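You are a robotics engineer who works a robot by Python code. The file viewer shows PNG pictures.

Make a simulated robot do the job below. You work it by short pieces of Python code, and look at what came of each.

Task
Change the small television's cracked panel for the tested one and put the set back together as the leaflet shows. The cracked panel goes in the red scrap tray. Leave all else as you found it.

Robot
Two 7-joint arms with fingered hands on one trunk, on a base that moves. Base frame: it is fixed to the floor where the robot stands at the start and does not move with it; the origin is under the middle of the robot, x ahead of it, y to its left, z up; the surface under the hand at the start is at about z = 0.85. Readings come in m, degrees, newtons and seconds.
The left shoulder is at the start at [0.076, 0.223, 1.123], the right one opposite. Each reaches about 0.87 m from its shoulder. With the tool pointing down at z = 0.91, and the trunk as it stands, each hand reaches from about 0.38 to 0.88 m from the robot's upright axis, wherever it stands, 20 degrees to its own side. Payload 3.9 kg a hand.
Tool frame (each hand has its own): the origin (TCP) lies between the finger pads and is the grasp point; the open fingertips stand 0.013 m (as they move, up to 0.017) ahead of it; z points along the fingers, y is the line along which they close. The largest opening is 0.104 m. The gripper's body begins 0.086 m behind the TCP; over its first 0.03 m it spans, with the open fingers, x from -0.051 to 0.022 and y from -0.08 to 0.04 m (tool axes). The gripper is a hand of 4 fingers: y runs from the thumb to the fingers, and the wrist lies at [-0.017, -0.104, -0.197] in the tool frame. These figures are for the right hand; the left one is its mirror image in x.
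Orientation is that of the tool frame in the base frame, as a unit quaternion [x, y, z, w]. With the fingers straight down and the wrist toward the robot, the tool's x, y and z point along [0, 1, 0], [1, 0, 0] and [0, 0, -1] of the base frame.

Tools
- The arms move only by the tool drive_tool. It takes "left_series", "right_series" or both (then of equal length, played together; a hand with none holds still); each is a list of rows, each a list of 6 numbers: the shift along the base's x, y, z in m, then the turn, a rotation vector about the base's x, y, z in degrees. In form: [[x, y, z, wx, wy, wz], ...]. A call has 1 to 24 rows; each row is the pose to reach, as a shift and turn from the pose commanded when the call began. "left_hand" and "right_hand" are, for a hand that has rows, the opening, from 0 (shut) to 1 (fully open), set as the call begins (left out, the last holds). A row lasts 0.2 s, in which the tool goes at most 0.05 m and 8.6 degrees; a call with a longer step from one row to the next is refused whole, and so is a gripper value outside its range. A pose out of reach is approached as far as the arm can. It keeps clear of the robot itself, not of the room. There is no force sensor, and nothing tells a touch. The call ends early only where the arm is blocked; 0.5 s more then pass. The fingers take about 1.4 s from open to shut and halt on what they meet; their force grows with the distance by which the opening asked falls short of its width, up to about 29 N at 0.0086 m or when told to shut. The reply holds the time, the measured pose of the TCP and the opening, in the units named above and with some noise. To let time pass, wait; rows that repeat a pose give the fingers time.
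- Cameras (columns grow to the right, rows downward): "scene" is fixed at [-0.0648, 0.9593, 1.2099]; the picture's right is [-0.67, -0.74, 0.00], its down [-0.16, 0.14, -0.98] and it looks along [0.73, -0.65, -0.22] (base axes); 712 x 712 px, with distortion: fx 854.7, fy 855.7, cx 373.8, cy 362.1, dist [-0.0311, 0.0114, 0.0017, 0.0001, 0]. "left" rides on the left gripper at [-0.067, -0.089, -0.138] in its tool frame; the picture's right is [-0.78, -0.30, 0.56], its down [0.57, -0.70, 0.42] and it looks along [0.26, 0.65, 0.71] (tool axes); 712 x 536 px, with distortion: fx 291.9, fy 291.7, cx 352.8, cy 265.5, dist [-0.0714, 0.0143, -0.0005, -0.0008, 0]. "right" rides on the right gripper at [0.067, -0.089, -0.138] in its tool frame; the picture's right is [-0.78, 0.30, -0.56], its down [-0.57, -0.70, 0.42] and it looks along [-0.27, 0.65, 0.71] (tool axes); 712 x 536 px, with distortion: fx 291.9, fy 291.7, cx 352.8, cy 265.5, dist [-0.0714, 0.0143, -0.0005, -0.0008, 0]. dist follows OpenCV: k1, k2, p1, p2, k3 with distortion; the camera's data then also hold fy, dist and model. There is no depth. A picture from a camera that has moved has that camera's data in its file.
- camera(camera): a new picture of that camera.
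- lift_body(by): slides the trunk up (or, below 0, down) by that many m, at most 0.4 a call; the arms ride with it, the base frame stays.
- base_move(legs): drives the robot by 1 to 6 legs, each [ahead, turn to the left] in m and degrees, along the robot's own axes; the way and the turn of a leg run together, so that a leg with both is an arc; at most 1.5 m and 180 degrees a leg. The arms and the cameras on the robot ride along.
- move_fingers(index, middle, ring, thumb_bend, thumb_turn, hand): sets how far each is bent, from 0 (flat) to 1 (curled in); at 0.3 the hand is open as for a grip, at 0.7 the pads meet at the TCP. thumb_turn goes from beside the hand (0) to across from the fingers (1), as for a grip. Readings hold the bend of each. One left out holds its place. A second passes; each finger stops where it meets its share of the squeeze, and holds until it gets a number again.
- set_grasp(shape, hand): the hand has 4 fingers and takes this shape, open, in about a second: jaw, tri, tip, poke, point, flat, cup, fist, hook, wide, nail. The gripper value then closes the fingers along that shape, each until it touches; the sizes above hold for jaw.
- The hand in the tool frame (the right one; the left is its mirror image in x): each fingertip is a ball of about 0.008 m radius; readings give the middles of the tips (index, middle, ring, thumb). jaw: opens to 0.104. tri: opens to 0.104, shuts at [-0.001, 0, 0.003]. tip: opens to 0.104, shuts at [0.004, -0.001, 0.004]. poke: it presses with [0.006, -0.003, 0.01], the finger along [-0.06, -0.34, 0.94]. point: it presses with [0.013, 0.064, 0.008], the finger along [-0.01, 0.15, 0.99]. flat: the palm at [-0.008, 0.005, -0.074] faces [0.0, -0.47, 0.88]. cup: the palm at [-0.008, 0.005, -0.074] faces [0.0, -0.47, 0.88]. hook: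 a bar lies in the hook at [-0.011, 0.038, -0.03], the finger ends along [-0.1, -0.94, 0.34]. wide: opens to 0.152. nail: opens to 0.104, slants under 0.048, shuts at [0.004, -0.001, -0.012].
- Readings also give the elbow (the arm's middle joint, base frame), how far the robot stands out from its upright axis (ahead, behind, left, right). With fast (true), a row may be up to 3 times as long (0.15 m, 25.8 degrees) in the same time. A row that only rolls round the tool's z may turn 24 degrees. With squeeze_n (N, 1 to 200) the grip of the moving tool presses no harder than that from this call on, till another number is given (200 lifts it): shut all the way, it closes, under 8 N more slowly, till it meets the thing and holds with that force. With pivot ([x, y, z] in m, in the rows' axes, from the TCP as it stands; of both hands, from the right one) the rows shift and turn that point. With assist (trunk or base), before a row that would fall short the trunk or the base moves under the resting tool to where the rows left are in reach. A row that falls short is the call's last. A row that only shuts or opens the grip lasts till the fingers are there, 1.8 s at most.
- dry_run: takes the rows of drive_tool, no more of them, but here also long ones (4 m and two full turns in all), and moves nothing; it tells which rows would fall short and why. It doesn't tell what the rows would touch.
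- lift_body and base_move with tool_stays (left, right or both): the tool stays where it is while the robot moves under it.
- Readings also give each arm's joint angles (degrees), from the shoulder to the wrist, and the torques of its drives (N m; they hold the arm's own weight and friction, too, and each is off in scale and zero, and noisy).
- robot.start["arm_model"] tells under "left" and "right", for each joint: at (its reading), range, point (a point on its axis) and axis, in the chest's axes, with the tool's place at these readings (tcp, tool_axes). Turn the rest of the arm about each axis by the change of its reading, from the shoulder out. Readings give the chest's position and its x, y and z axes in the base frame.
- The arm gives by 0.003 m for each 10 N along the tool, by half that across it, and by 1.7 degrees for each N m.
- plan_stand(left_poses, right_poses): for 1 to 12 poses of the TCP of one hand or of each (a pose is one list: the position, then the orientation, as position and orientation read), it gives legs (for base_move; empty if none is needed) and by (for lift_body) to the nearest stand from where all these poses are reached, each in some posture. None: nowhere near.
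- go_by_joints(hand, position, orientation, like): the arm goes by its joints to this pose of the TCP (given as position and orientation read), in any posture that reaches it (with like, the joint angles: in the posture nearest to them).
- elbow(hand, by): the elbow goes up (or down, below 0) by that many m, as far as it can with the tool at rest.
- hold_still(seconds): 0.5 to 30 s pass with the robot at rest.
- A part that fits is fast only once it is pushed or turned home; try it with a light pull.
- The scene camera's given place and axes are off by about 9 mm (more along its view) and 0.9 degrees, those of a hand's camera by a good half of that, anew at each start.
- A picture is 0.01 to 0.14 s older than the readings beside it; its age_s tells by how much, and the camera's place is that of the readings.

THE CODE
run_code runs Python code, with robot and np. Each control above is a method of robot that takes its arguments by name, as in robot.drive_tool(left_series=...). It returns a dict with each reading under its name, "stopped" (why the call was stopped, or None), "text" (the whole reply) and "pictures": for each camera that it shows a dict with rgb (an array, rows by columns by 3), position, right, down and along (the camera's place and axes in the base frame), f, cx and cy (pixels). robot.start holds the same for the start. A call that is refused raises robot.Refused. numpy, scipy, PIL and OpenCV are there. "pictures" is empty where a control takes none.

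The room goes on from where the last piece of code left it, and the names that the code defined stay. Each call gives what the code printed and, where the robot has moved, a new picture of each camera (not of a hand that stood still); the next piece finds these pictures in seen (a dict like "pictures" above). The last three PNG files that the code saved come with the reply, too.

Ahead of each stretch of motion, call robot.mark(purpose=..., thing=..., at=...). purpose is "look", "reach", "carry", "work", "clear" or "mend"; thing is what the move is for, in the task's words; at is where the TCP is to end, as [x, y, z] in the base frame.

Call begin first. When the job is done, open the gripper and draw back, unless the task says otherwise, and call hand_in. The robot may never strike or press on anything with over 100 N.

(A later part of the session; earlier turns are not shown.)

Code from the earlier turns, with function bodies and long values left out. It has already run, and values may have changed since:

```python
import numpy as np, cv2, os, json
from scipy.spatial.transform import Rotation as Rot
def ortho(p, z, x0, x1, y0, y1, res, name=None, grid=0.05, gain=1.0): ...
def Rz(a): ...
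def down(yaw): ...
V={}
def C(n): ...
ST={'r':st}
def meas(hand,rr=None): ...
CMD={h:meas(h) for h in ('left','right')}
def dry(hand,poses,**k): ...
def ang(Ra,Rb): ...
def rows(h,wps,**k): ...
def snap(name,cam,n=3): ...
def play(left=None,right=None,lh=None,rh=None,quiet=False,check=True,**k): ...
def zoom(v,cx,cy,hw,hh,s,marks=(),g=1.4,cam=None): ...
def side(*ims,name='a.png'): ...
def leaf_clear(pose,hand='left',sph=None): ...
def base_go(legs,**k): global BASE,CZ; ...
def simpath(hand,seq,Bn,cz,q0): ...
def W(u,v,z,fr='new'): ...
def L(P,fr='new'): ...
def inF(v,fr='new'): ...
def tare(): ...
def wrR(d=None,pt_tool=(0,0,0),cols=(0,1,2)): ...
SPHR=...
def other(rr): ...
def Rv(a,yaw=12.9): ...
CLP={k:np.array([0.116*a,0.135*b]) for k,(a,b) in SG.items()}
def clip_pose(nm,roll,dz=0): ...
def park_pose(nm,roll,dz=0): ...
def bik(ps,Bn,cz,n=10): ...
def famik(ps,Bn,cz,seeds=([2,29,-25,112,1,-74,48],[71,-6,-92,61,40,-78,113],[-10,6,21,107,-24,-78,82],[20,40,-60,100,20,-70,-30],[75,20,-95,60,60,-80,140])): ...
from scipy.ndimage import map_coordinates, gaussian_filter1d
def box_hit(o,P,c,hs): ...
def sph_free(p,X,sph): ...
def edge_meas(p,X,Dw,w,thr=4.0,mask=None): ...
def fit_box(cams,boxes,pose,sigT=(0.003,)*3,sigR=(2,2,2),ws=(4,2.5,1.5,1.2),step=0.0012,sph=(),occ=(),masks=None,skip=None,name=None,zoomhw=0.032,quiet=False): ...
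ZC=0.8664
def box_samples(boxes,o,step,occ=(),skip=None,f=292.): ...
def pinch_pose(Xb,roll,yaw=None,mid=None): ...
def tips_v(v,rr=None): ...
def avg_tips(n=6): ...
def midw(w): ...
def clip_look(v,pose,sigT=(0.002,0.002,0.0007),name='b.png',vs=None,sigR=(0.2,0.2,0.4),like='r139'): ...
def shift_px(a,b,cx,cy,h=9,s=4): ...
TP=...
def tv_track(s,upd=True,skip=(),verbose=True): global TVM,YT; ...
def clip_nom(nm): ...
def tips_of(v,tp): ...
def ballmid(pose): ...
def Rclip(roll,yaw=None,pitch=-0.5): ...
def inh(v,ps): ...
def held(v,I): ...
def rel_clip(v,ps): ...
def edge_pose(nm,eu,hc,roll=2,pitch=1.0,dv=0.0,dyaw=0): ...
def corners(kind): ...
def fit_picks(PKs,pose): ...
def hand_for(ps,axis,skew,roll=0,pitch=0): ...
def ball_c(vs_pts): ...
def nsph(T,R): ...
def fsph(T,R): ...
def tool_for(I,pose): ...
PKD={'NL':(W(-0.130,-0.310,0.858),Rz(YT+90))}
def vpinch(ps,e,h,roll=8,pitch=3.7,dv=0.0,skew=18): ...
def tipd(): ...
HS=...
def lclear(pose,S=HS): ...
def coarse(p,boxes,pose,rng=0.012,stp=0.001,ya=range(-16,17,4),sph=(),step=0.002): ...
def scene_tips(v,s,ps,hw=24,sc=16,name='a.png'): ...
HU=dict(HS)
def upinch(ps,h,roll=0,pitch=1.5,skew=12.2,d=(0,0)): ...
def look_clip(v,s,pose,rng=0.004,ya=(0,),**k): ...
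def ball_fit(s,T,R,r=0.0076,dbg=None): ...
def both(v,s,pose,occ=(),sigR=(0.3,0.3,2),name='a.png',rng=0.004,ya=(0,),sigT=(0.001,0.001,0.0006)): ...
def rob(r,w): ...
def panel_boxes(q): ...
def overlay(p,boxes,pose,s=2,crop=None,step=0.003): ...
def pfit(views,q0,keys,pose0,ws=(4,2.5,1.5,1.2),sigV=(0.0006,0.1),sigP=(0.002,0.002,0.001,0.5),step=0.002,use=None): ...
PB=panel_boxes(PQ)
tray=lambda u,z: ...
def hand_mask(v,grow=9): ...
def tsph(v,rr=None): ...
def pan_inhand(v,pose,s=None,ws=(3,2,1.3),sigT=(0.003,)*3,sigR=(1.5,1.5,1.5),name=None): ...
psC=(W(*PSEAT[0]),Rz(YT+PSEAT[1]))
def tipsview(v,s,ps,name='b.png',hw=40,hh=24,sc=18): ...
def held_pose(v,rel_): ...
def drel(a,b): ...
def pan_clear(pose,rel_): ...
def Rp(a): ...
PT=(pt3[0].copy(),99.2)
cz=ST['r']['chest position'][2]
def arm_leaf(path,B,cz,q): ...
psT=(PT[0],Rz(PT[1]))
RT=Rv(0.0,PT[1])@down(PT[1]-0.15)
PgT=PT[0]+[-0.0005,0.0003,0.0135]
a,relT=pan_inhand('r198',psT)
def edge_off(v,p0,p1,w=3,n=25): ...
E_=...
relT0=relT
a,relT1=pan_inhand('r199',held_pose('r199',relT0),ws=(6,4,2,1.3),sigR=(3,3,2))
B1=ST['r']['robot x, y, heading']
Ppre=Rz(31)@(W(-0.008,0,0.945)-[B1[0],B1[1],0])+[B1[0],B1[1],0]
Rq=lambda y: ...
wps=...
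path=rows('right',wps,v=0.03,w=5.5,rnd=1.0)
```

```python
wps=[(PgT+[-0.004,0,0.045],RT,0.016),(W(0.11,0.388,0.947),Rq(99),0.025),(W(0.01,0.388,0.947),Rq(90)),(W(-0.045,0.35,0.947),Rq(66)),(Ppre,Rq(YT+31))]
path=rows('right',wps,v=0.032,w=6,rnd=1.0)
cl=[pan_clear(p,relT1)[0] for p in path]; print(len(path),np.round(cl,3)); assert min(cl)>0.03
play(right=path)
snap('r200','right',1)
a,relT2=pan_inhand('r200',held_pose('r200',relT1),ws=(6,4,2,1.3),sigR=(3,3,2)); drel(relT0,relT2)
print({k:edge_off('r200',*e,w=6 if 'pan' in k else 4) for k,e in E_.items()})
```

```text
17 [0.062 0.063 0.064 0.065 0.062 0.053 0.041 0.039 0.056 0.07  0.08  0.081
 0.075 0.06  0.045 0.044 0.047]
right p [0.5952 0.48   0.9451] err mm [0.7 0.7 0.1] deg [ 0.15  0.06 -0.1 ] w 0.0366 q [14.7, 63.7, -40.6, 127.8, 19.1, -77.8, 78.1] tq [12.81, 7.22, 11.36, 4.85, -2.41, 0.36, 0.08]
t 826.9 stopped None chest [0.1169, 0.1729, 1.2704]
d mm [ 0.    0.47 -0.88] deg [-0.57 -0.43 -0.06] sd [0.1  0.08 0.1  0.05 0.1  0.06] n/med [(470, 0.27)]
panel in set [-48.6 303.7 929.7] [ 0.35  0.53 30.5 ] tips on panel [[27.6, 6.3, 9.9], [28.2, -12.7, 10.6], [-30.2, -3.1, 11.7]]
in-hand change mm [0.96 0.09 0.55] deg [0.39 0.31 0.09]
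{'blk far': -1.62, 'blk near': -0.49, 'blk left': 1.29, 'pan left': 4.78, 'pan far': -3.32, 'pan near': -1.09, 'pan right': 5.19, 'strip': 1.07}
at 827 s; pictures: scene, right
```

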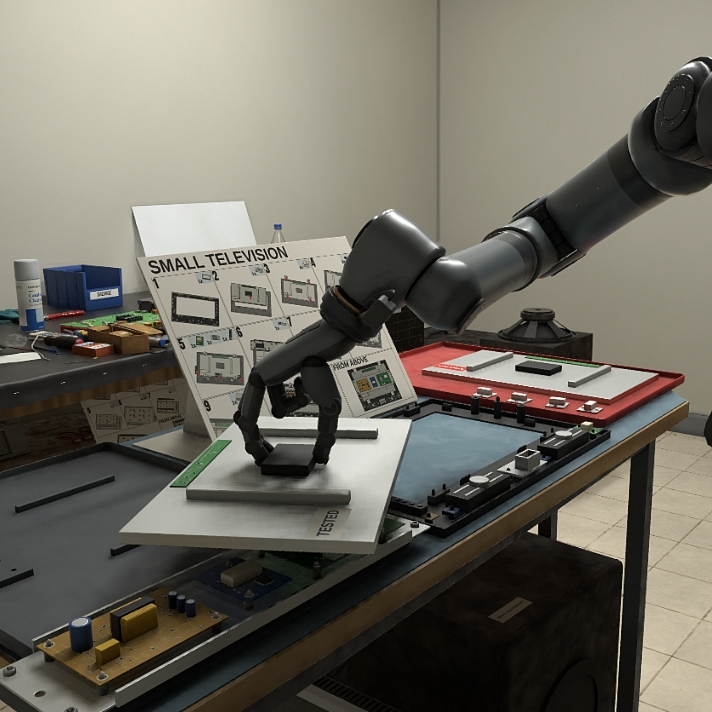

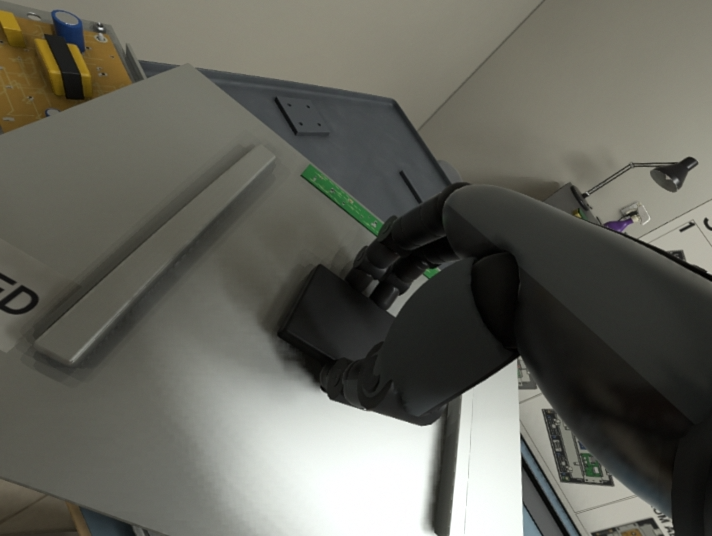

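```python
snap('r200','right',6); t0=ST['r']['time_s']
rr=other(robot.hold_still(seconds=0.5))
snap('r201','right',6); print(t0,rr['time_s'],rr['right_fingertips'],rr['right_bend'],rr['right_width'])
def ecc(a,b,cx,cy,h=14):
    f=lambda v: cv2.GaussianBlur(np.sqrt(V[v]['rgb'].astype(np.float32).mean(2)+2),(0,0),0.7)
    A,Bm=f(a)[cy-h:cy+h,cx-h:cx+h],f(b)[cy-h-6:cy+h+6,cx-h-6:cx+h+6]; M=np.float32([[1,0,6],[0,1,6]])
    try: cc,M=cv2.findTransformECC(A,Bm,M,cv2.MOTION_TRANSLATION,(3,100,1e-6),None,1)
    except cv2.error: return None
    return np.round(M[:,2]-6,2).tolist(),round(cc,3)
PTS={'blk far':(320,268),'blk near':(282,333),'strip':(310,175),'rib near':(55,352),'rib far':(262,152),'label':(22,300),'hand':(480,262),'thumb':(335,385)}
for k,c_ in PTS.items(): print(k,ecc('r200','r201',*c_),ecc('r199','r200',*c_),ecc('r198','r199',*c_),'| cracked',ecc('r191','r192',*c_),ecc('r192','r193',*c_))
```

```text
826.9 827.4 [[0.0085, 0.0278, 0.0048], [-0.0105, 0.0283, 0.0042], [-0.0296, -0.0044, -0.0643], [-0.0005, -0.03, 0.0025]] [0.54, 0.54, 1.0, 0.6, 1.0] 0.0366
blk far ([0.20000000298023224, -0.1899999976158142], 1.0) ([-0.30000001192092896, 0.5099999904632568], 0.994) ([-0.25999999046325684, 0.23999999463558197], 0.999) | cracked ([-0.019999999552965164, 0.05000000074505806], 0.999) ([0.9599999785423279, 0.44999998807907104], 0.893)
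blk near ([0.03999999910593033, -0.41999998688697815], 0.999) ([-0.7900000214576721, 0.5799999833106995], 0.891) ([-0.18000000715255737, 0.36000001430511475], 0.999) | cracked ([0.47999998927116394, 0.3199999928474426], 0.995) ([0.38999998569488525, 7.650000095367432], 0.809)
strip ([0.44999998807907104, -0.30000001192092896], 0.996) ([-0.949999988079071, 0.5899999737739563], 0.95) ([-0.1599999964237213, -0.25999999046325684], 0.992) | cracked ([-0.14000000059604645, -1.1799999475479126], 0.776) ([1.2799999713897705, 0.5899999737739563], 0.971)
rib near ([0.1599999964237213, -0.7300000190734863], 0.997) ([6.03000020980835, 1.5399999618530273], 0.668) ([-0.5600000023841858, 0.5099999904632568], 0.992) | cracked ([0.14000000059604645, 0.5299999713897705], 0.995) ([4.679999828338623, -1.840000033378601], 0.966)
rib far ([0.5299999713897705, -0.6000000238418579], 0.997) ([0.6200000047683716, 1.6699999570846558], 0.883) ([0.27000001072883606, -0.6000000238418579], 0.996) | cracked ([0.029999999329447746, -0.47999998927116394], 0.995) None
label ([-0.33000001311302185, -1.399999976158142], 0.999) ([0.7799999713897705, 1.8799999952316284], 0.993) ([-1.899999976158142, -0.5899999737739563], 0.996) | cracked ([0.3799999952316284, 0.800000011920929], 0.999) ([1.600000023841858, -2.549999952316284], 0.993)
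hand ([-0.029999999329447746, 0.029999999329447746], 0.999) ([-0.8700000047683716, 0.25999999046325684], 0.959) ([-0.11999999731779099, -0.05000000074505806], 0.984) | cracked ([-0.029999999329447746, 0.05999999865889549], 0.995) ([1.6699999570846558, -0.30000001192092896], 0.892)
thumb ([-0.07999999821186066, -0.09000000357627869], 0.999) ([1.2200000286102295, 0.6399999856948853], 0.849) ([0.05000000074505806, 0.10000000149011612], 0.991) | cracked ([0.800000011920929, -0.1899999976158142], 0.993) ([-1.0800000429153442, 1.3600000143051147], 0.395)
at 827 s; pictures: scene
```

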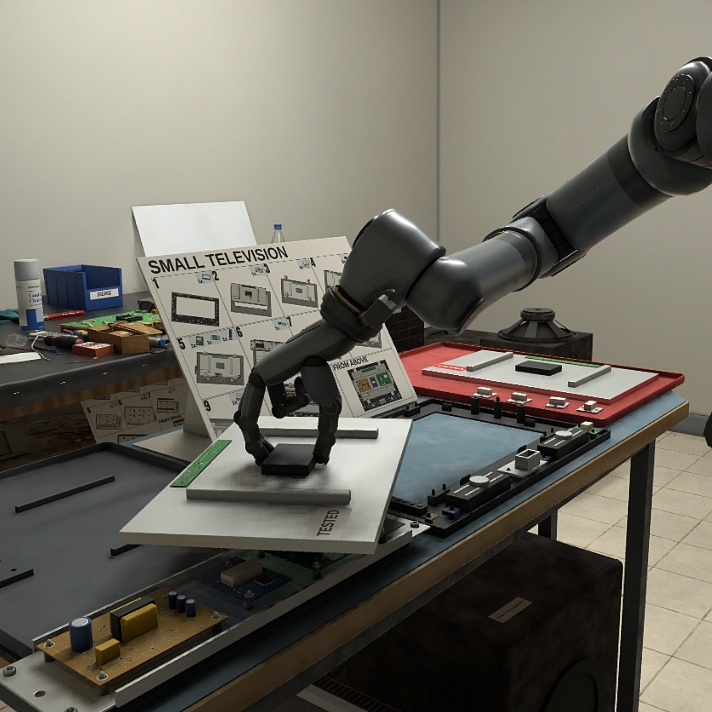

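```python
base_go([[0,-30.8]])
snap('r202','right',2); snap('s202','scene',2)
a,relT3=pan_inhand('r202',held_pose('r202',relT2),ws=(6,4,2,1.3),sigR=(3,3,2)); drel(relT0,relT3)
print({k:edge_off('r202',*e,w=6 if 'pan' in k else 4) for k,e in E_.items()})
b=fit_box([C('s202')],PB,a,sigT=(0.002,0.002,0.002),sigR=(1,1,1),ws=(3,2,1.3),step=0.003,sph=tsph('r202')); print(np.round(L(b[0])*1e3,1),np.round(Rot.from_matrix(Rz(-YT)@b[1]).as_euler('xyz',degrees=True),2))
print(CMD['right'][0],meas('right')[0])
```

```text
base [ 0.1159  0.1732 27.9   ] stopped None t 829.7
left moved [377.  -20.5   0.5] 30.63
right moved [  89.4 -285.6   -1.3] 30.49
d mm [ 0.08  0.02 -0.15] deg [ 0.46 -0.12 -0.18] sd [0.11 0.07 0.11 0.05 0.12 0.06] n/med [(500, 0.42)]
panel in set [ -6.8   5.8 929.8] [ 0.81  0.52 -0.33] tips on panel [[27.5, 6.4, 9.9], [28.2, -12.6, 10.8], [-30.2, -3.1, 11.9]]
in-hand change mm [0.98 0.17 0.7 ] deg [0.27 0.76 0.27]
{'blk far': -2.42, 'blk near': -1.41, 'blk left': 1.21, 'pan left': 5.54, 'pan far': -5.28, 'pan near': -2.3, 'pan right': 0.24, 'strip': 0.35}
d mm [-1.52 -0.01  0.11] deg [ 0.26 -0.16  0.52] sd [0.87 1.26 0.4  0.04 0.05 0.11] n/med [(867, 0.16)]
[ -8.3   5.8 930. ] [1.07 0.35 0.19]
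[0.6839 0.1937 0.9437] [0.6839 0.1937 0.9437]
at 830 s; pictures: scene, right, left
```

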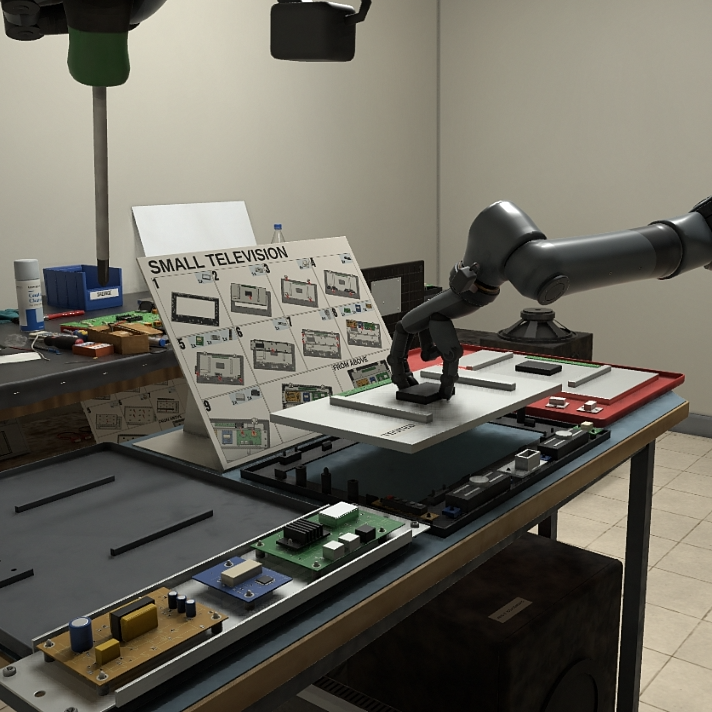

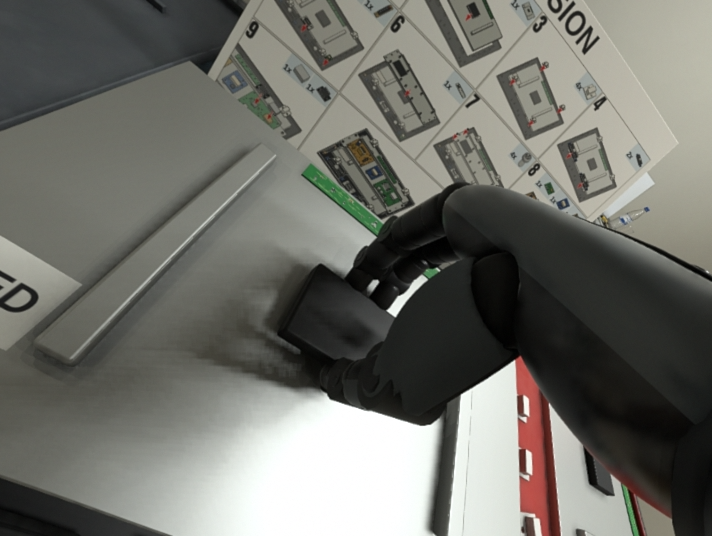

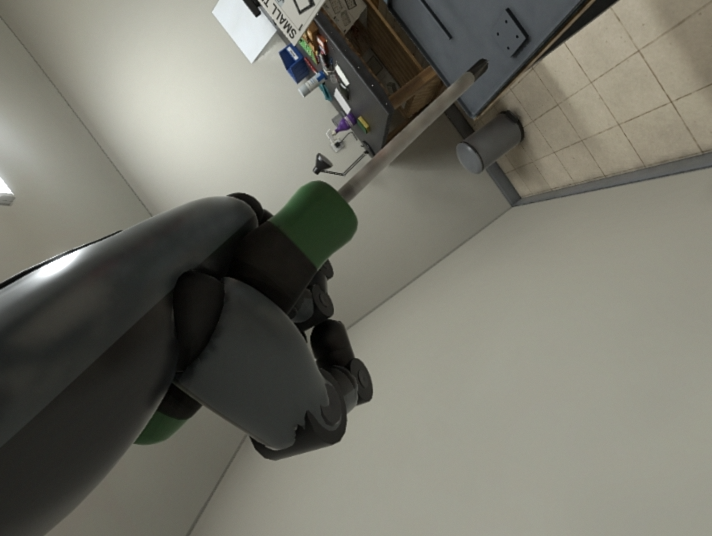

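```python
def E3(x,y,z): return Rot.from_euler('xyz',[x,y,z],degrees=True).as_matrix()
def cmd_for(now,goal,h='right'):
    """command pose that takes a held thing from pose now to pose goal"""
    p,R=CMD[h]; dR=goal[1]@now[1].T; return goal[0]+dR@(p-now[0]),dR@R
now=(W(-0.0075,0.0058,0.9299),Rz(YT)@E3(0.95,0.43,-0.07))
goal=(W(0.0006,0.0004,0.8750),Rz(YT)@E3(0,0,-0.08))
Pc,Rc=cmd_for(now,goal)
play(right=rows('right',[(Pc+[0,0,0.035],Rc,0.012),(Pc+[0,0,0.008],Rc,0.010),(Pc,Rc,0.005)],rnd=0.5))
snap('r203','right',3); snap('s203','scene',4)
def pan_both(v,s,rel_):
    a,rl=pan_inhand(v,held_pose(v,rel_),ws=(4,2,1.3),sigR=(2,2,2))
    b=fit_box([C(s)],PB,a,sigT=(0.002,0.002,0.002),sigR=(1,1,1),ws=(3,2,1.3),step=0.003,sph=tsph(v)); print('scene',np.round(L(b[0])*1e3,1),np.round(Rot.from_matrix(Rz(-YT)@b[1]).as_euler('xyz',degrees=True),2))
    return a,b,rl
a,b,relT4=pan_both('r203','s203',relT3)
b0=fit_box([C('s189')],PB,psC,sigT=(0.002,0.002,0.002),sigR=(1,1,1),ws=(3,2,1.3),step=0.003,sph=tsph('r203')); print('cracked, scene',np.round(L(b0[0])*1e3,1),np.round(Rot.from_matrix(Rz(-YT)@b0[1]).as_euler('xyz',degrees=True),2))
b0=fit_box([C('s192')],PB,(W(0.002,0.002,0.876),Rz(YT)),sigT=(0.002,0.002,0.002),sigR=(1,1,1),ws=(3,2,1.3),step=0.003,sph=tsph('r203')); print('cracked lifted, scene',np.round(L(b0[0])*1e3,1),np.round(Rot.from_matrix(Rz(-YT)@b0[1]).as_euler('xyz',degrees=True),2))
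side(zoom('s203',430,455,190,80,5,g=1.4),name='a.png'); tv_track('s203',upd=False)
```

```text
right p [0.6919 0.1908 0.8896] err mm [-0.8  0.8  0.8] deg [ 0.36 -0.19  0.01] w 0.0363 q [13.0, 59.7, -44.8, 120.0, 12.2, -71.8, 78.5] tq [13.57, 6.96, 9.86, 5.02, -2.31, 0.3, 0.04]
t 831.6 stopped None chest [0.1164, 0.1739, 1.2711]
d mm [ 0.03  0.31 -0.27] deg [-0.19 -0.26 -0.49] sd [0.09 0.06 0.09 0.04 0.1  0.05] n/med [(534, 0.28)]
panel in set [  1.4   3.2 875.5] [ 0.01 -0.4  -0.71] tips on panel [[27.5, 6.3, 10.1], [28.3, -12.7, 10.9], [-30.2, -3.8, 12.3]]
d mm [-2.65 -1.73  0.2 ] deg [0.47 0.24 0.23] sd [0.79 1.13 0.45 0.04 0.05 0.09] n/med [(894, 0.15)]
scene [ -1.2   1.5 875.7] [ 0.47 -0.16 -0.48]
d mm [-0.22  0.1   0.9 ] deg [-0.1   0.08  0.09] sd [0.82 1.19 0.48 0.05 0.06 0.1 ] n/med [(860, 0.19)]
cracked, scene [6.000e-01 7.000e-01 8.636e+02] [-0.1   0.08 -0.06]
d mm [-1.13 -0.82  0.62] deg [ 0.19 -0.16  0.04] sd [0.8  1.16 0.46 0.04 0.06 0.1 ] n/med [(878, 0.18)]
cracked lifted, scene [  0.9   1.2 876.6] [ 0.19 -0.16  0.04]
set moved mm [-12.23  -5.43] deg -3.149 n 6 med 0.22 max 0.44
at 832 s; pictures: scene, right, a.png
```

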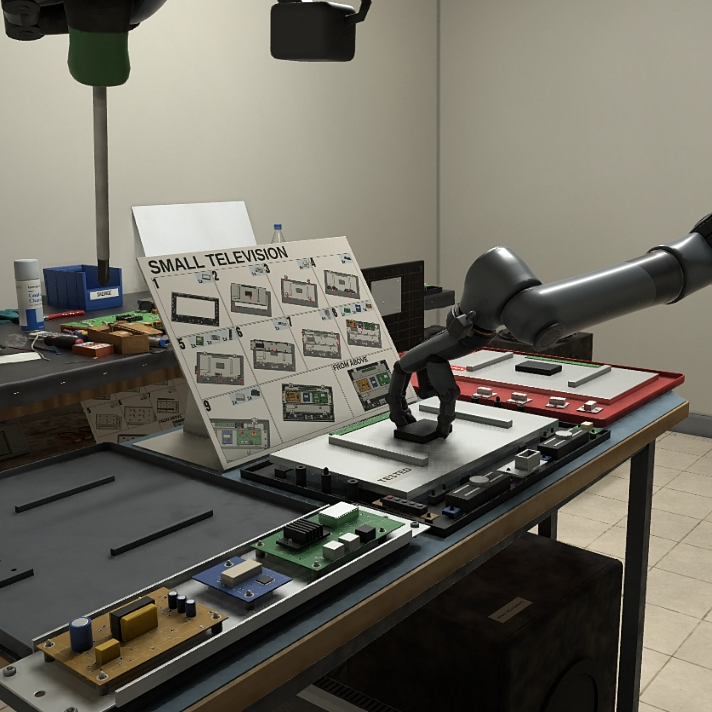

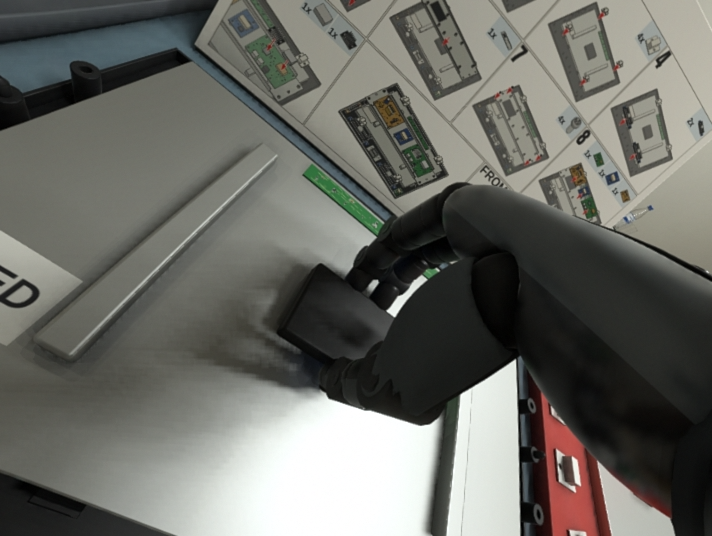

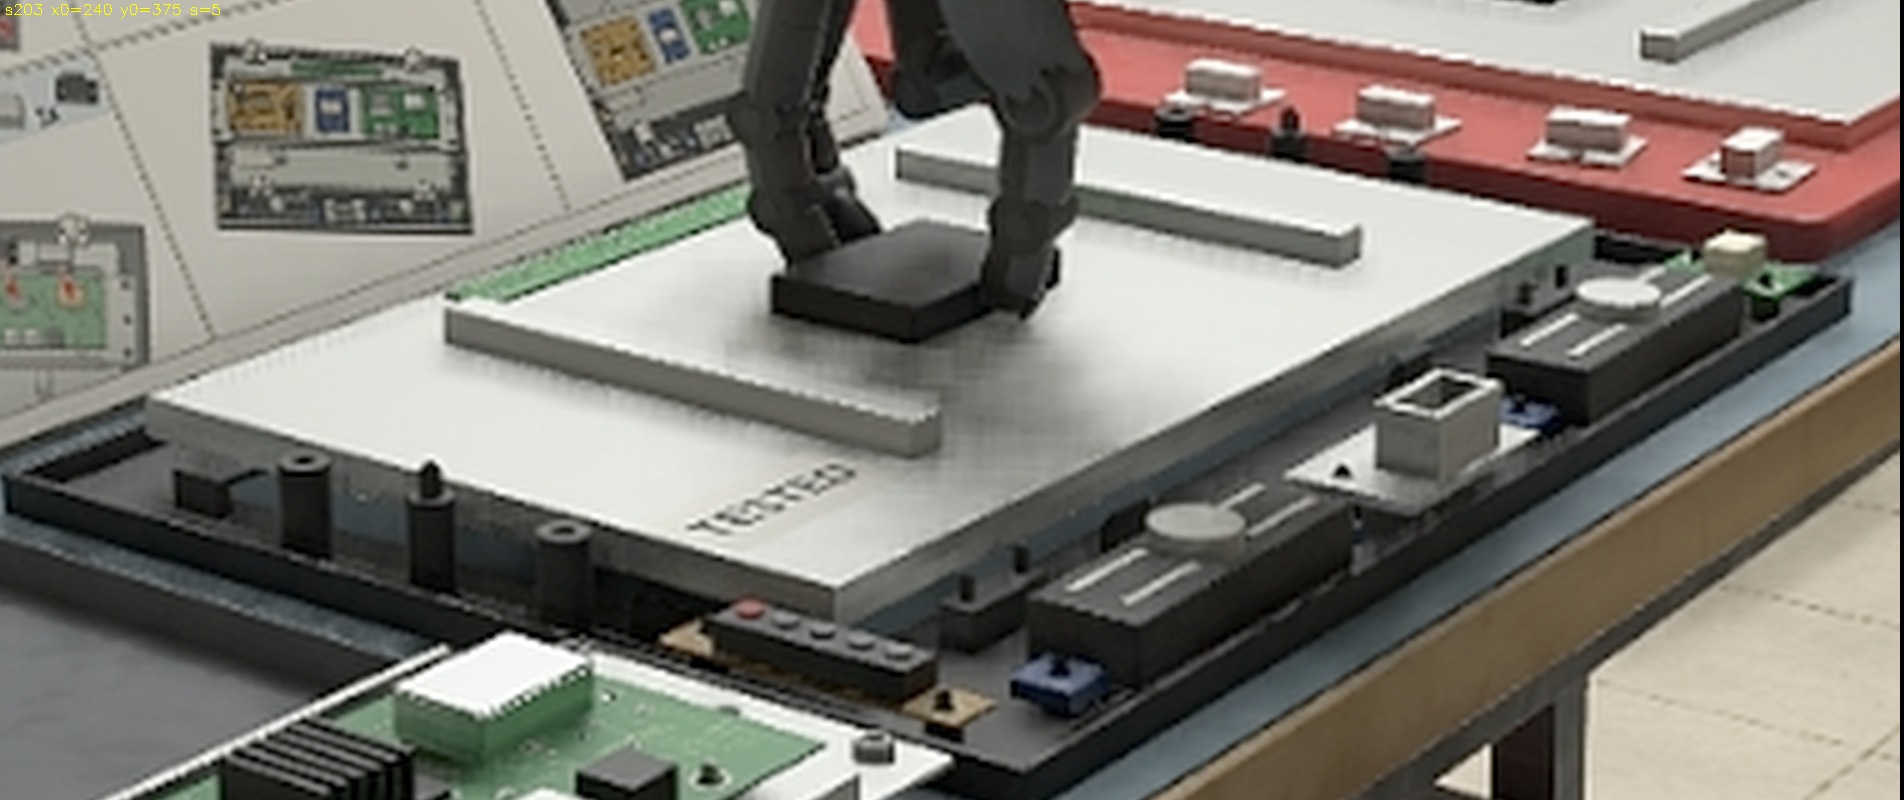

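```python
now=(W(-0.0006,0.0018,0.8757),Rz(YT)@E3(0.45,-0.25,-0.52))
goal=(W(0.0007,0.0007,0.8625),Rz(YT)@E3(0,0,-0.06))
Pc,Rc=cmd_for(now,goal); tare()
play(right=rows('right',[(Pc+[0,0,0.0115],Rc,0.001),(Pc,Rc,0.0025)]))
print(np.round(wrR(),1))
snap('r204','right',3); snap('s204','scene',4)
a,b,relT5=pan_both('r204','s204',relT4)
side(zoom('s204',430,455,190,80,5,g=1.4),name='a.png'); tv_track('s204',upd=False)
```

```text
right p [0.6933 0.1902 0.8812] err mm [-0.9  1.   5.6] deg [ 0.07 -0.76  0.04] w 0.0356 q [13.0, 58.9, -45.7, 118.2, 10.9, -70.7, 78.1] tq [10.5, 7.29, 8.23, 2.37, -1.75, 0.29, 0.03]
t 833.6 stopped None chest [0.1144, 0.1736, 1.2706]
[-4.2 -1.2  8.6  0.   0.   0. ]
d mm [-0.53 -0.18  0.58] deg [ 0.4  -0.84 -0.2 ] sd [0.09 0.06 0.09 0.04 0.1  0.05] n/med [(526, 0.29)]
panel in set [  2.2   1.6 866.4] [-0.36 -1.56 -0.47] tips on panel [[27.7, 7.4, 9.8], [28.0, -12.7, 10.0], [-30.5, -3.1, 11.9]]
d mm [-1.99 -1.41  0.54] deg [0.32 0.06 0.39] sd [0.8  1.15 0.5  0.05 0.06 0.1 ] n/med [(857, 0.2)]
scene [2.000e-01 2.000e-01 8.669e+02] [-0.05 -1.5  -0.07]
set moved mm [-12.21  -5.8 ] deg -3.187 n 9 med 0.37 max 1.34
at 834 s; pictures: scene, right, a.png
```

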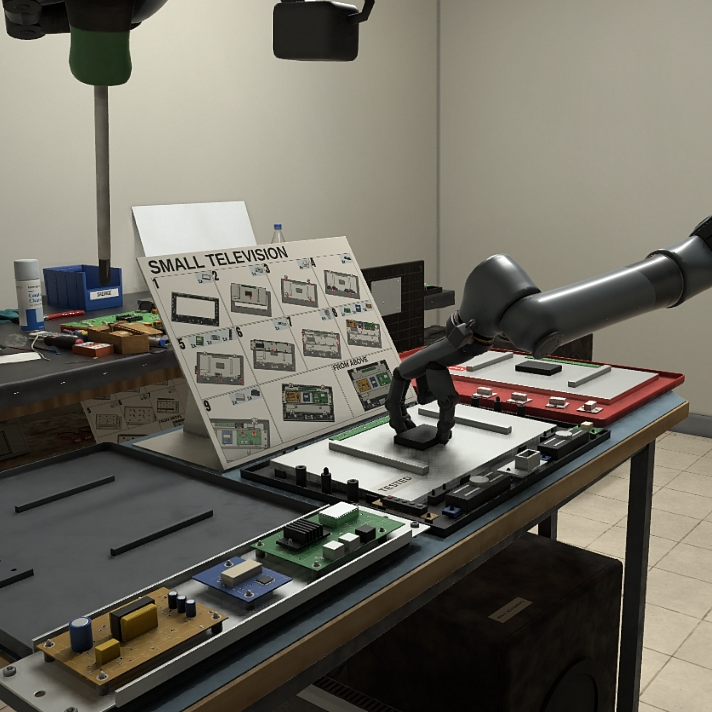

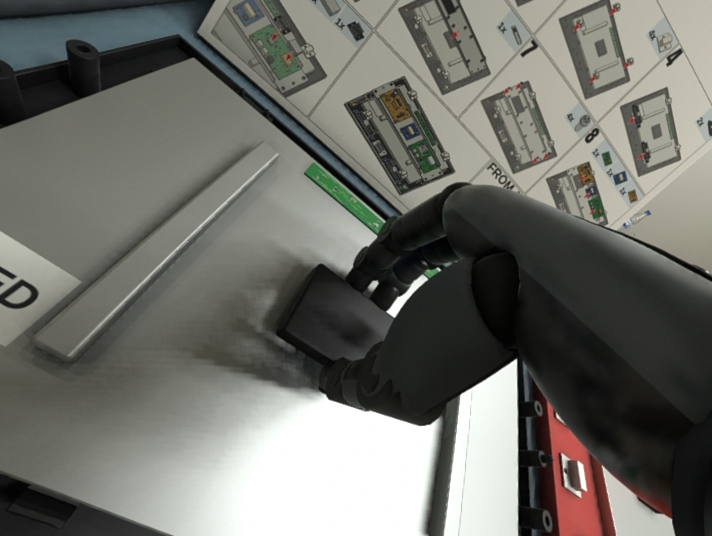

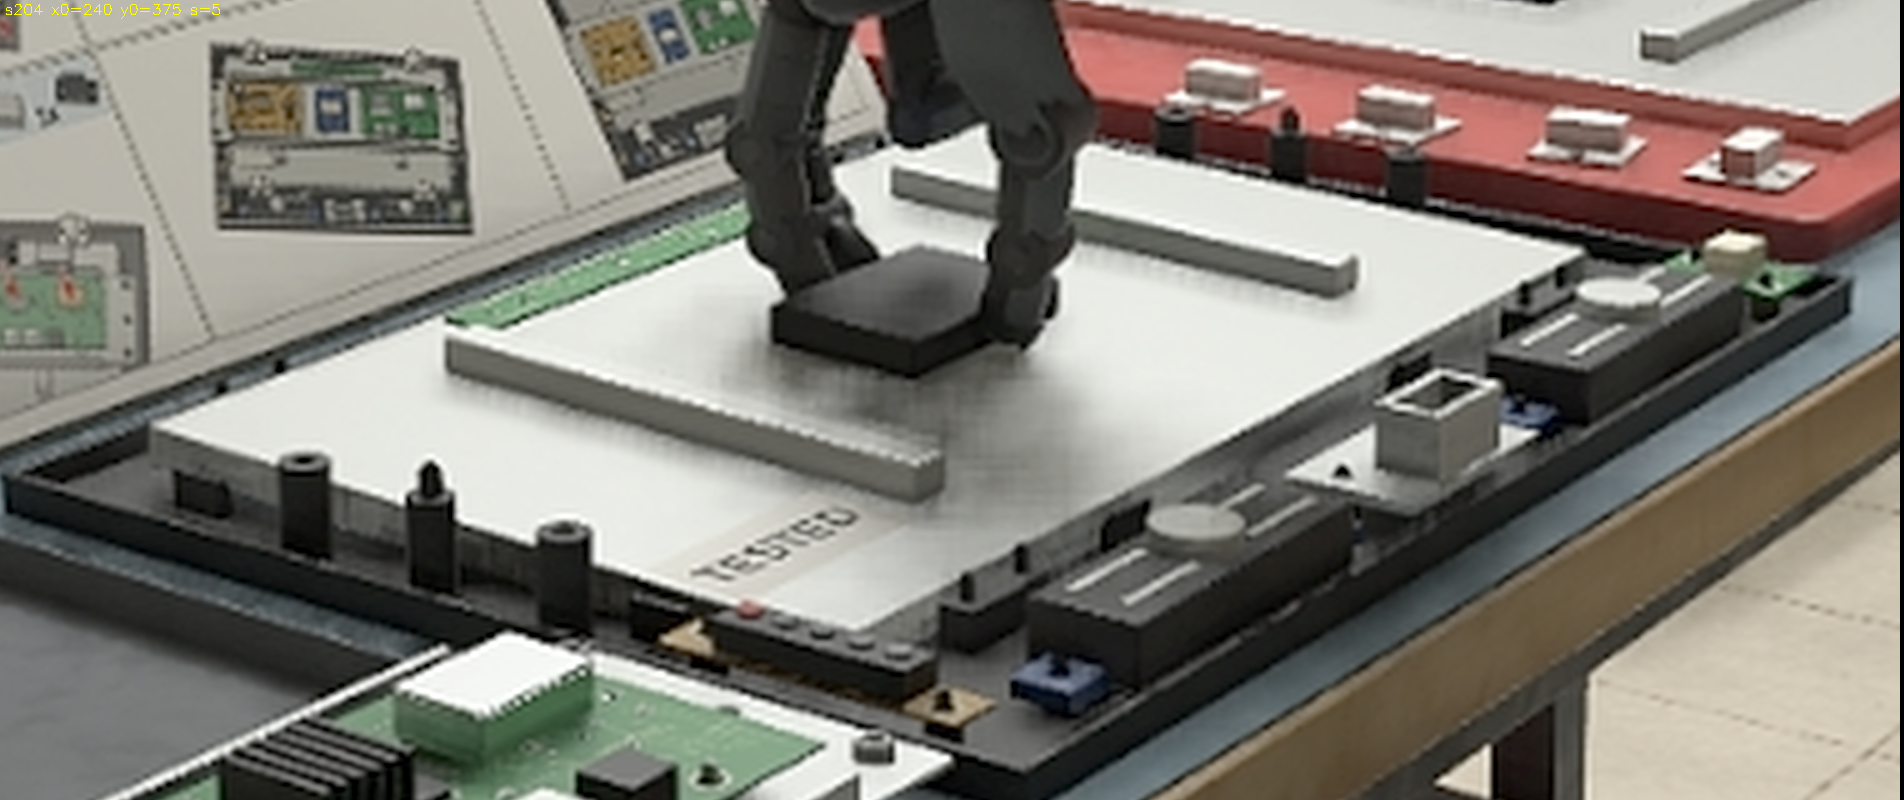

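```python
side(zoom('r189',60,500,60,36,7,g=2.6),zoom('r204',60,500,60,36,7,g=2.6),name='a.png')
side(ortho(inF('r189'),0.8615,-0.125,-0.095,0.05,0.10,0.00006,grid=0.005,gain=2.5),ortho(inF('r204'),0.8615,-0.125,-0.095,0.05,0.10,0.00006,grid=0.005,gain=2.5),name='b.png')
side(zoom('s187',290,470,45,25,10,g=2.2),zoom('s204',290,470,45,25,10,g=2.2),name='c.png')
```

```text
at 834 s; pictures: a.png, b.png, c.png
```

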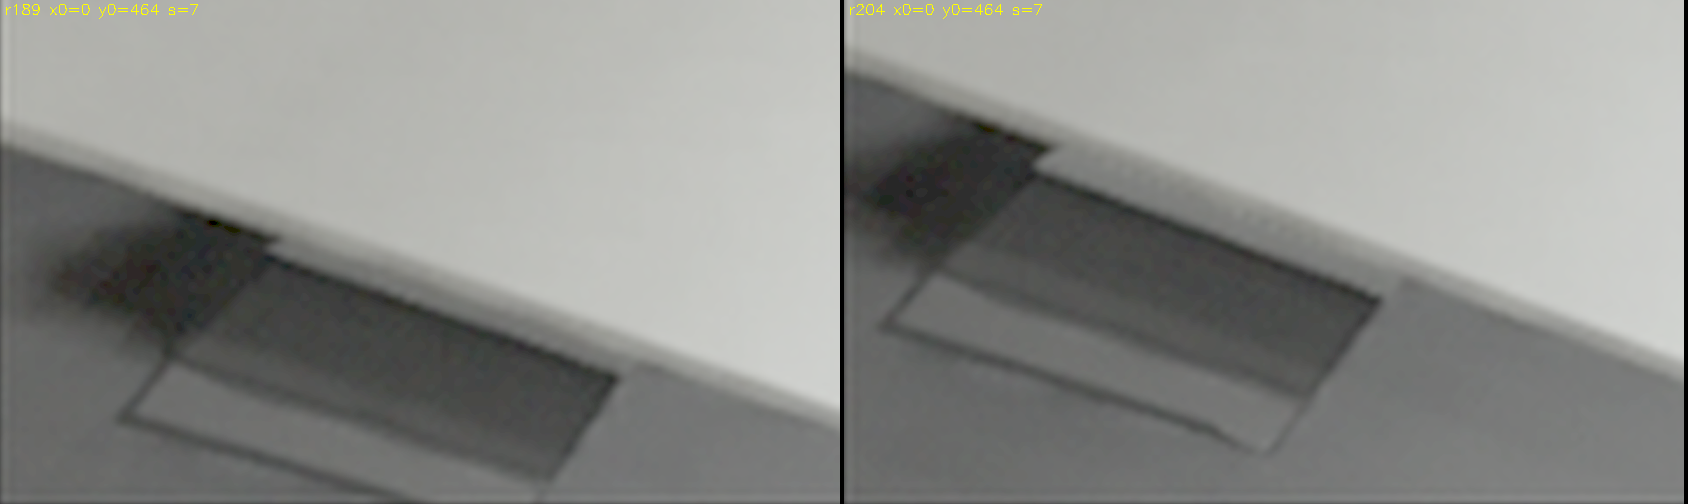

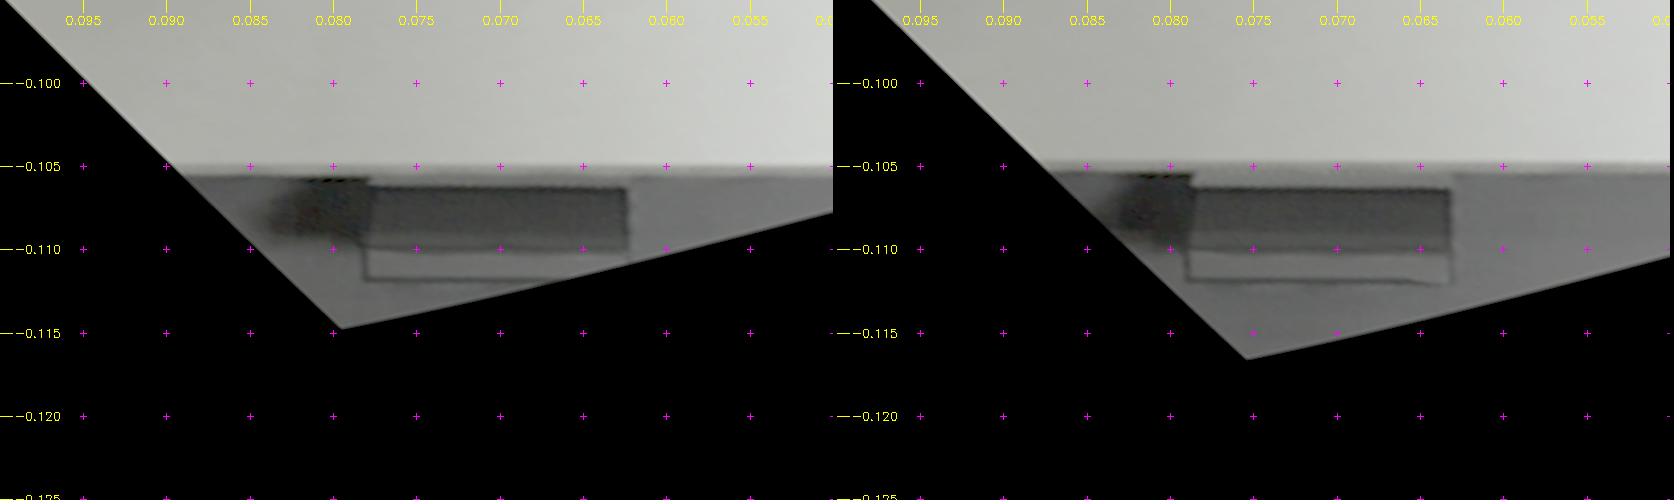

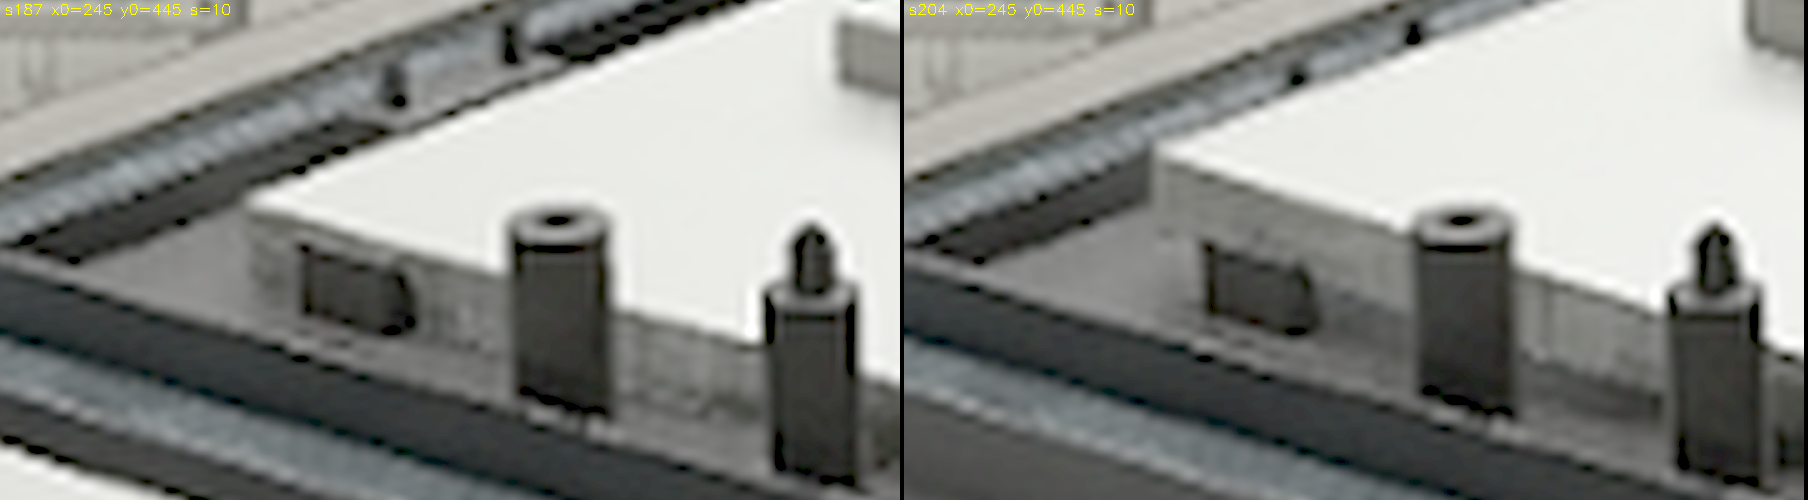

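```python
U=Rz(YT)@np.array([1.,0,0]); Vv=Rz(YT)@np.array([0,1.,0])
Pc2=Pc-0.0015*U-0.0004*Vv; Rc2=Rv(0.4,YT)@Rc
play(right=rows('right',[(Pc+[0,0,0.007]-0.0005*U,Rc2,0.004),(Pc2+[0,0,0.007],Rc2,0.0006),(Pc2+[0,0,0.0003],Rc2,0.002)],ease=False))
print(np.round(wrR(),1))
snap('r205','right',3); snap('s205','scene',4)
a,b,relT5=pan_both('r205','s205',relT4)
side(zoom('s205',430,455,190,80,5,g=1.4),name='a.png'); tv_track('s205',upd=False)
side(ortho(inF('r204'),0.8615,-0.125,-0.095,0.05,0.10,0.00006,grid=0.005,gain=2.5),ortho(inF('r205'),0.8615,-0.125,-0.095,0.05,0.10,0.00006,grid=0.005,gain=2.5),name='b.png')
```

```text
right p [0.6925 0.188  0.8785] err mm [-0.3 -0.6  2.6] deg [-0.19 -0.29 -0.13] w 0.0355 q [13.5, 59.5, -46.3, 118.4, 12.0, -71.0, 78.3] tq [10.76, 8.21, 8.2, 4.6, -1.78, -0.34, -0.15]
t 835.3 stopped None chest [0.1171, 0.1722, 1.2707]
[3.2 3.3 0.8 0.  0.  0. ]
d mm [-0.06 -0.16  0.24] deg [ 0.6  -0.03  0.01] sd [0.08 0.06 0.09 0.04 0.09 0.05] n/med [(532, 0.31)]
panel in set [ 2.300e+00 -1.000e-01  8.638e+02] [-0.41  0.22 -0.22] tips on panel [[27.2, 6.9, 10.6], [28.0, -12.7, 11.4], [-29.6, -3.2, 11.0]]
d mm [-2.66 -0.87 -0.17] deg [ 0.32 -0.13  0.23] sd [0.8  1.15 0.47 0.05 0.06 0.1 ] n/med [(849, 0.19)]
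scene [-3.000e-01 -9.000e-01  8.636e+02] [-0.09  0.09  0.  ]
set moved mm [-12.21  -6.52] deg -3.229 n 9 med 0.28 max 0.63
at 835 s; pictures: scene, a.png, b.png
```

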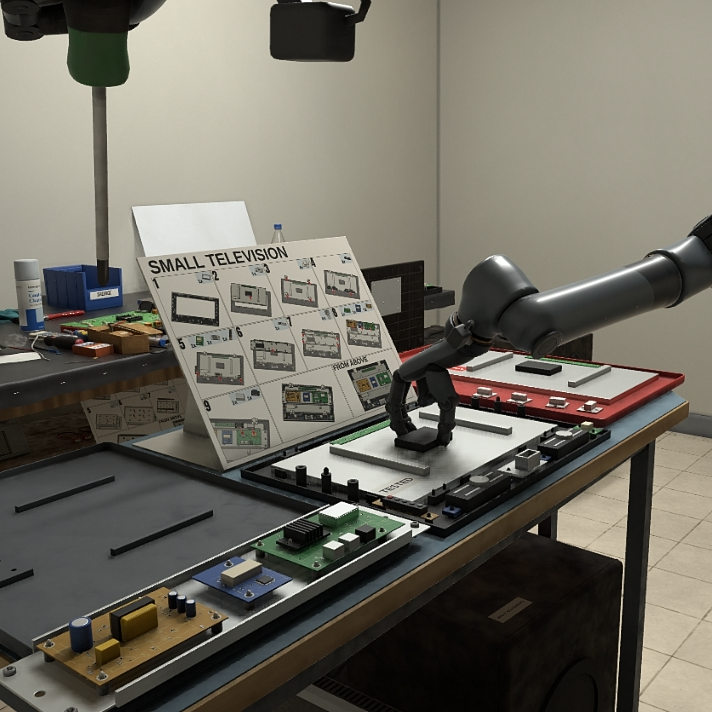

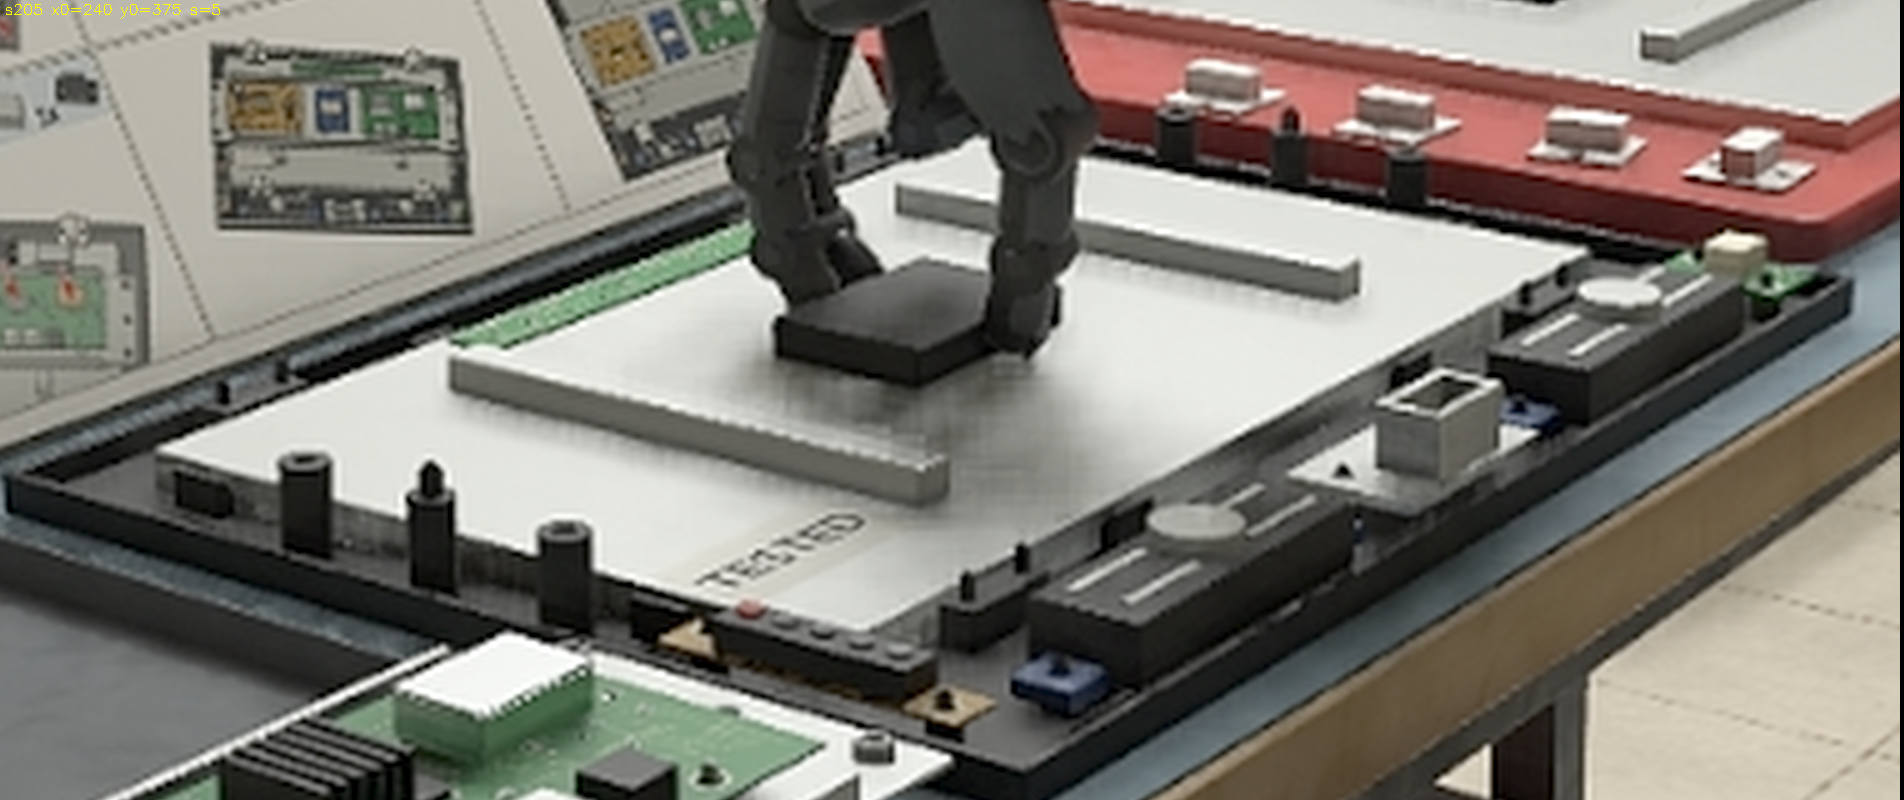

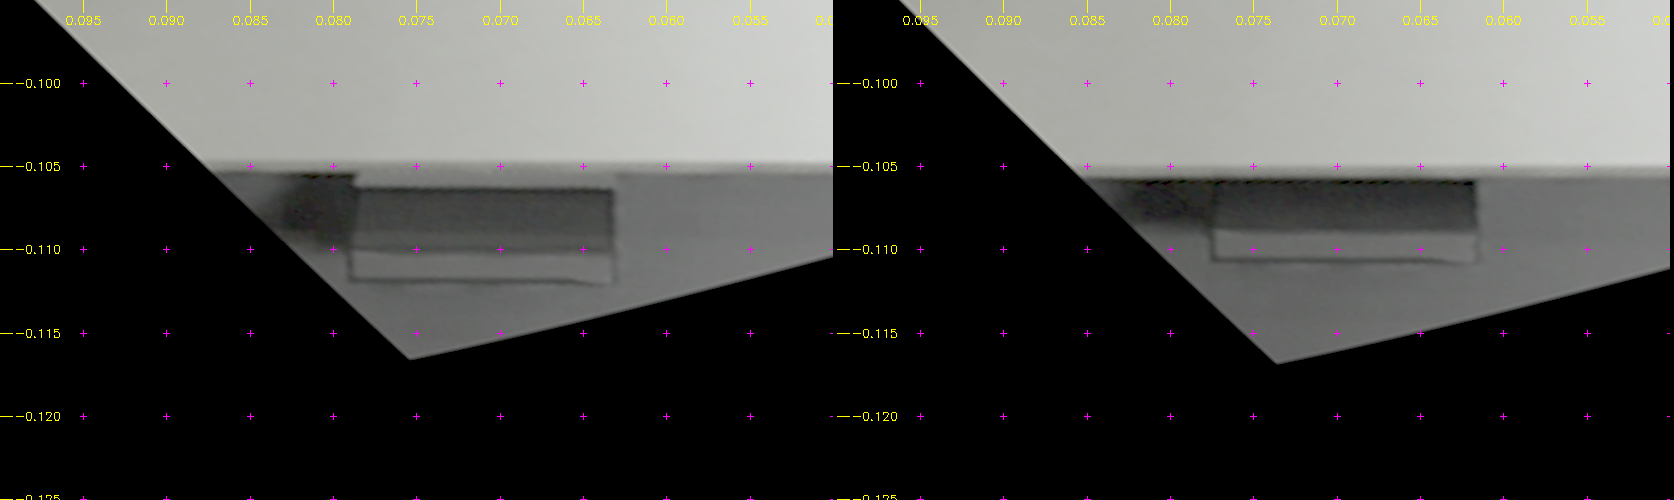

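```python
for k,(p,R) in PKD.items(): print(k,np.round(L(p)*1e3,1),np.round(Rot.from_matrix(Rz(-YT)@R).as_euler('xyz',degrees=True),1))
print(CLP,ZC,HU,HS); print(TP.keys())
```

```text
NL [ -98.4 -310.4  856.8] [-0.7  0.2 93.1]
NR [ -44.9 -305.5  856.8] [-0.9  0.2 10.5]
FR [  18.  -294.4  856.5] [-0.1 -0.  -1.6]
FL [  82.7 -293.9  856.5] [-0.   0.  -1.3]
{'NL': array([-0.116,  0.135]), 'NR': array([-0.116, -0.135]), 'FL': array([0.116, 0.135]), 'FR': array([ 0.116, -0.135])} 0.8664 {'rPIP': ((-0.033, 0.013, -0.028), 0.011), 'mPIP': ((-0.011, 0.013, -0.021), 0.011), 'rMCP': ((-0.037, 0.026, -0.066), 0.014), 'iPIP': ((0.012, 0.05, -0.027), 0.011), 'iMCP': ((0.012, 0.026, -0.062), 0.014), 'itip': ((0.009, 0.023, 0.004), 0.009), 'ttip': ((0, -0.026, 0.003), 0.009), 'palm': ((-0.025, -0.02, -0.1), 0.03), 'wrist': ((-0.017, -0.104, -0.197), 0.05), 'cam': ((0.072, -0.097, -0.147), 0.032), 'iDIP': ((0.01, 0.034, -0.008), 0.0105)} {'rPIP': ((-0.033, 0.013, -0.028), 0.011), 'mPIP': ((-0.011, 0.013, -0.021), 0.011), 'rMCP': ((-0.037, 0.026, -0.066), 0.014), 'iPIP': ((0.012, 0.048, -0.03), 0.011), 'iMCP': ((0.012, 0.026, -0.062), 0.014), 'itip': ((0.008, 0.016, 0.004), 0.009), 'ttip': ((0, -0.019, 0.003), 0.009), 'palm': ((-0.025, -0.02, -0.1), 0.03), 'wrist': ((-0.017, -0.104, -0.197), 0.05), 'cam': ((0.072, -0.097, -0.147), 0.032)}
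dict_keys(['blue', 'disc', 'bracket', 'sensor', 'discR', 'cNL', 'pM', 'pF', 'pN', 'cFL', 'pR', 'cNR', 'key', 'blue2', 'stripe'])
at 835 s; pictures: none, as the robot has not moved
```

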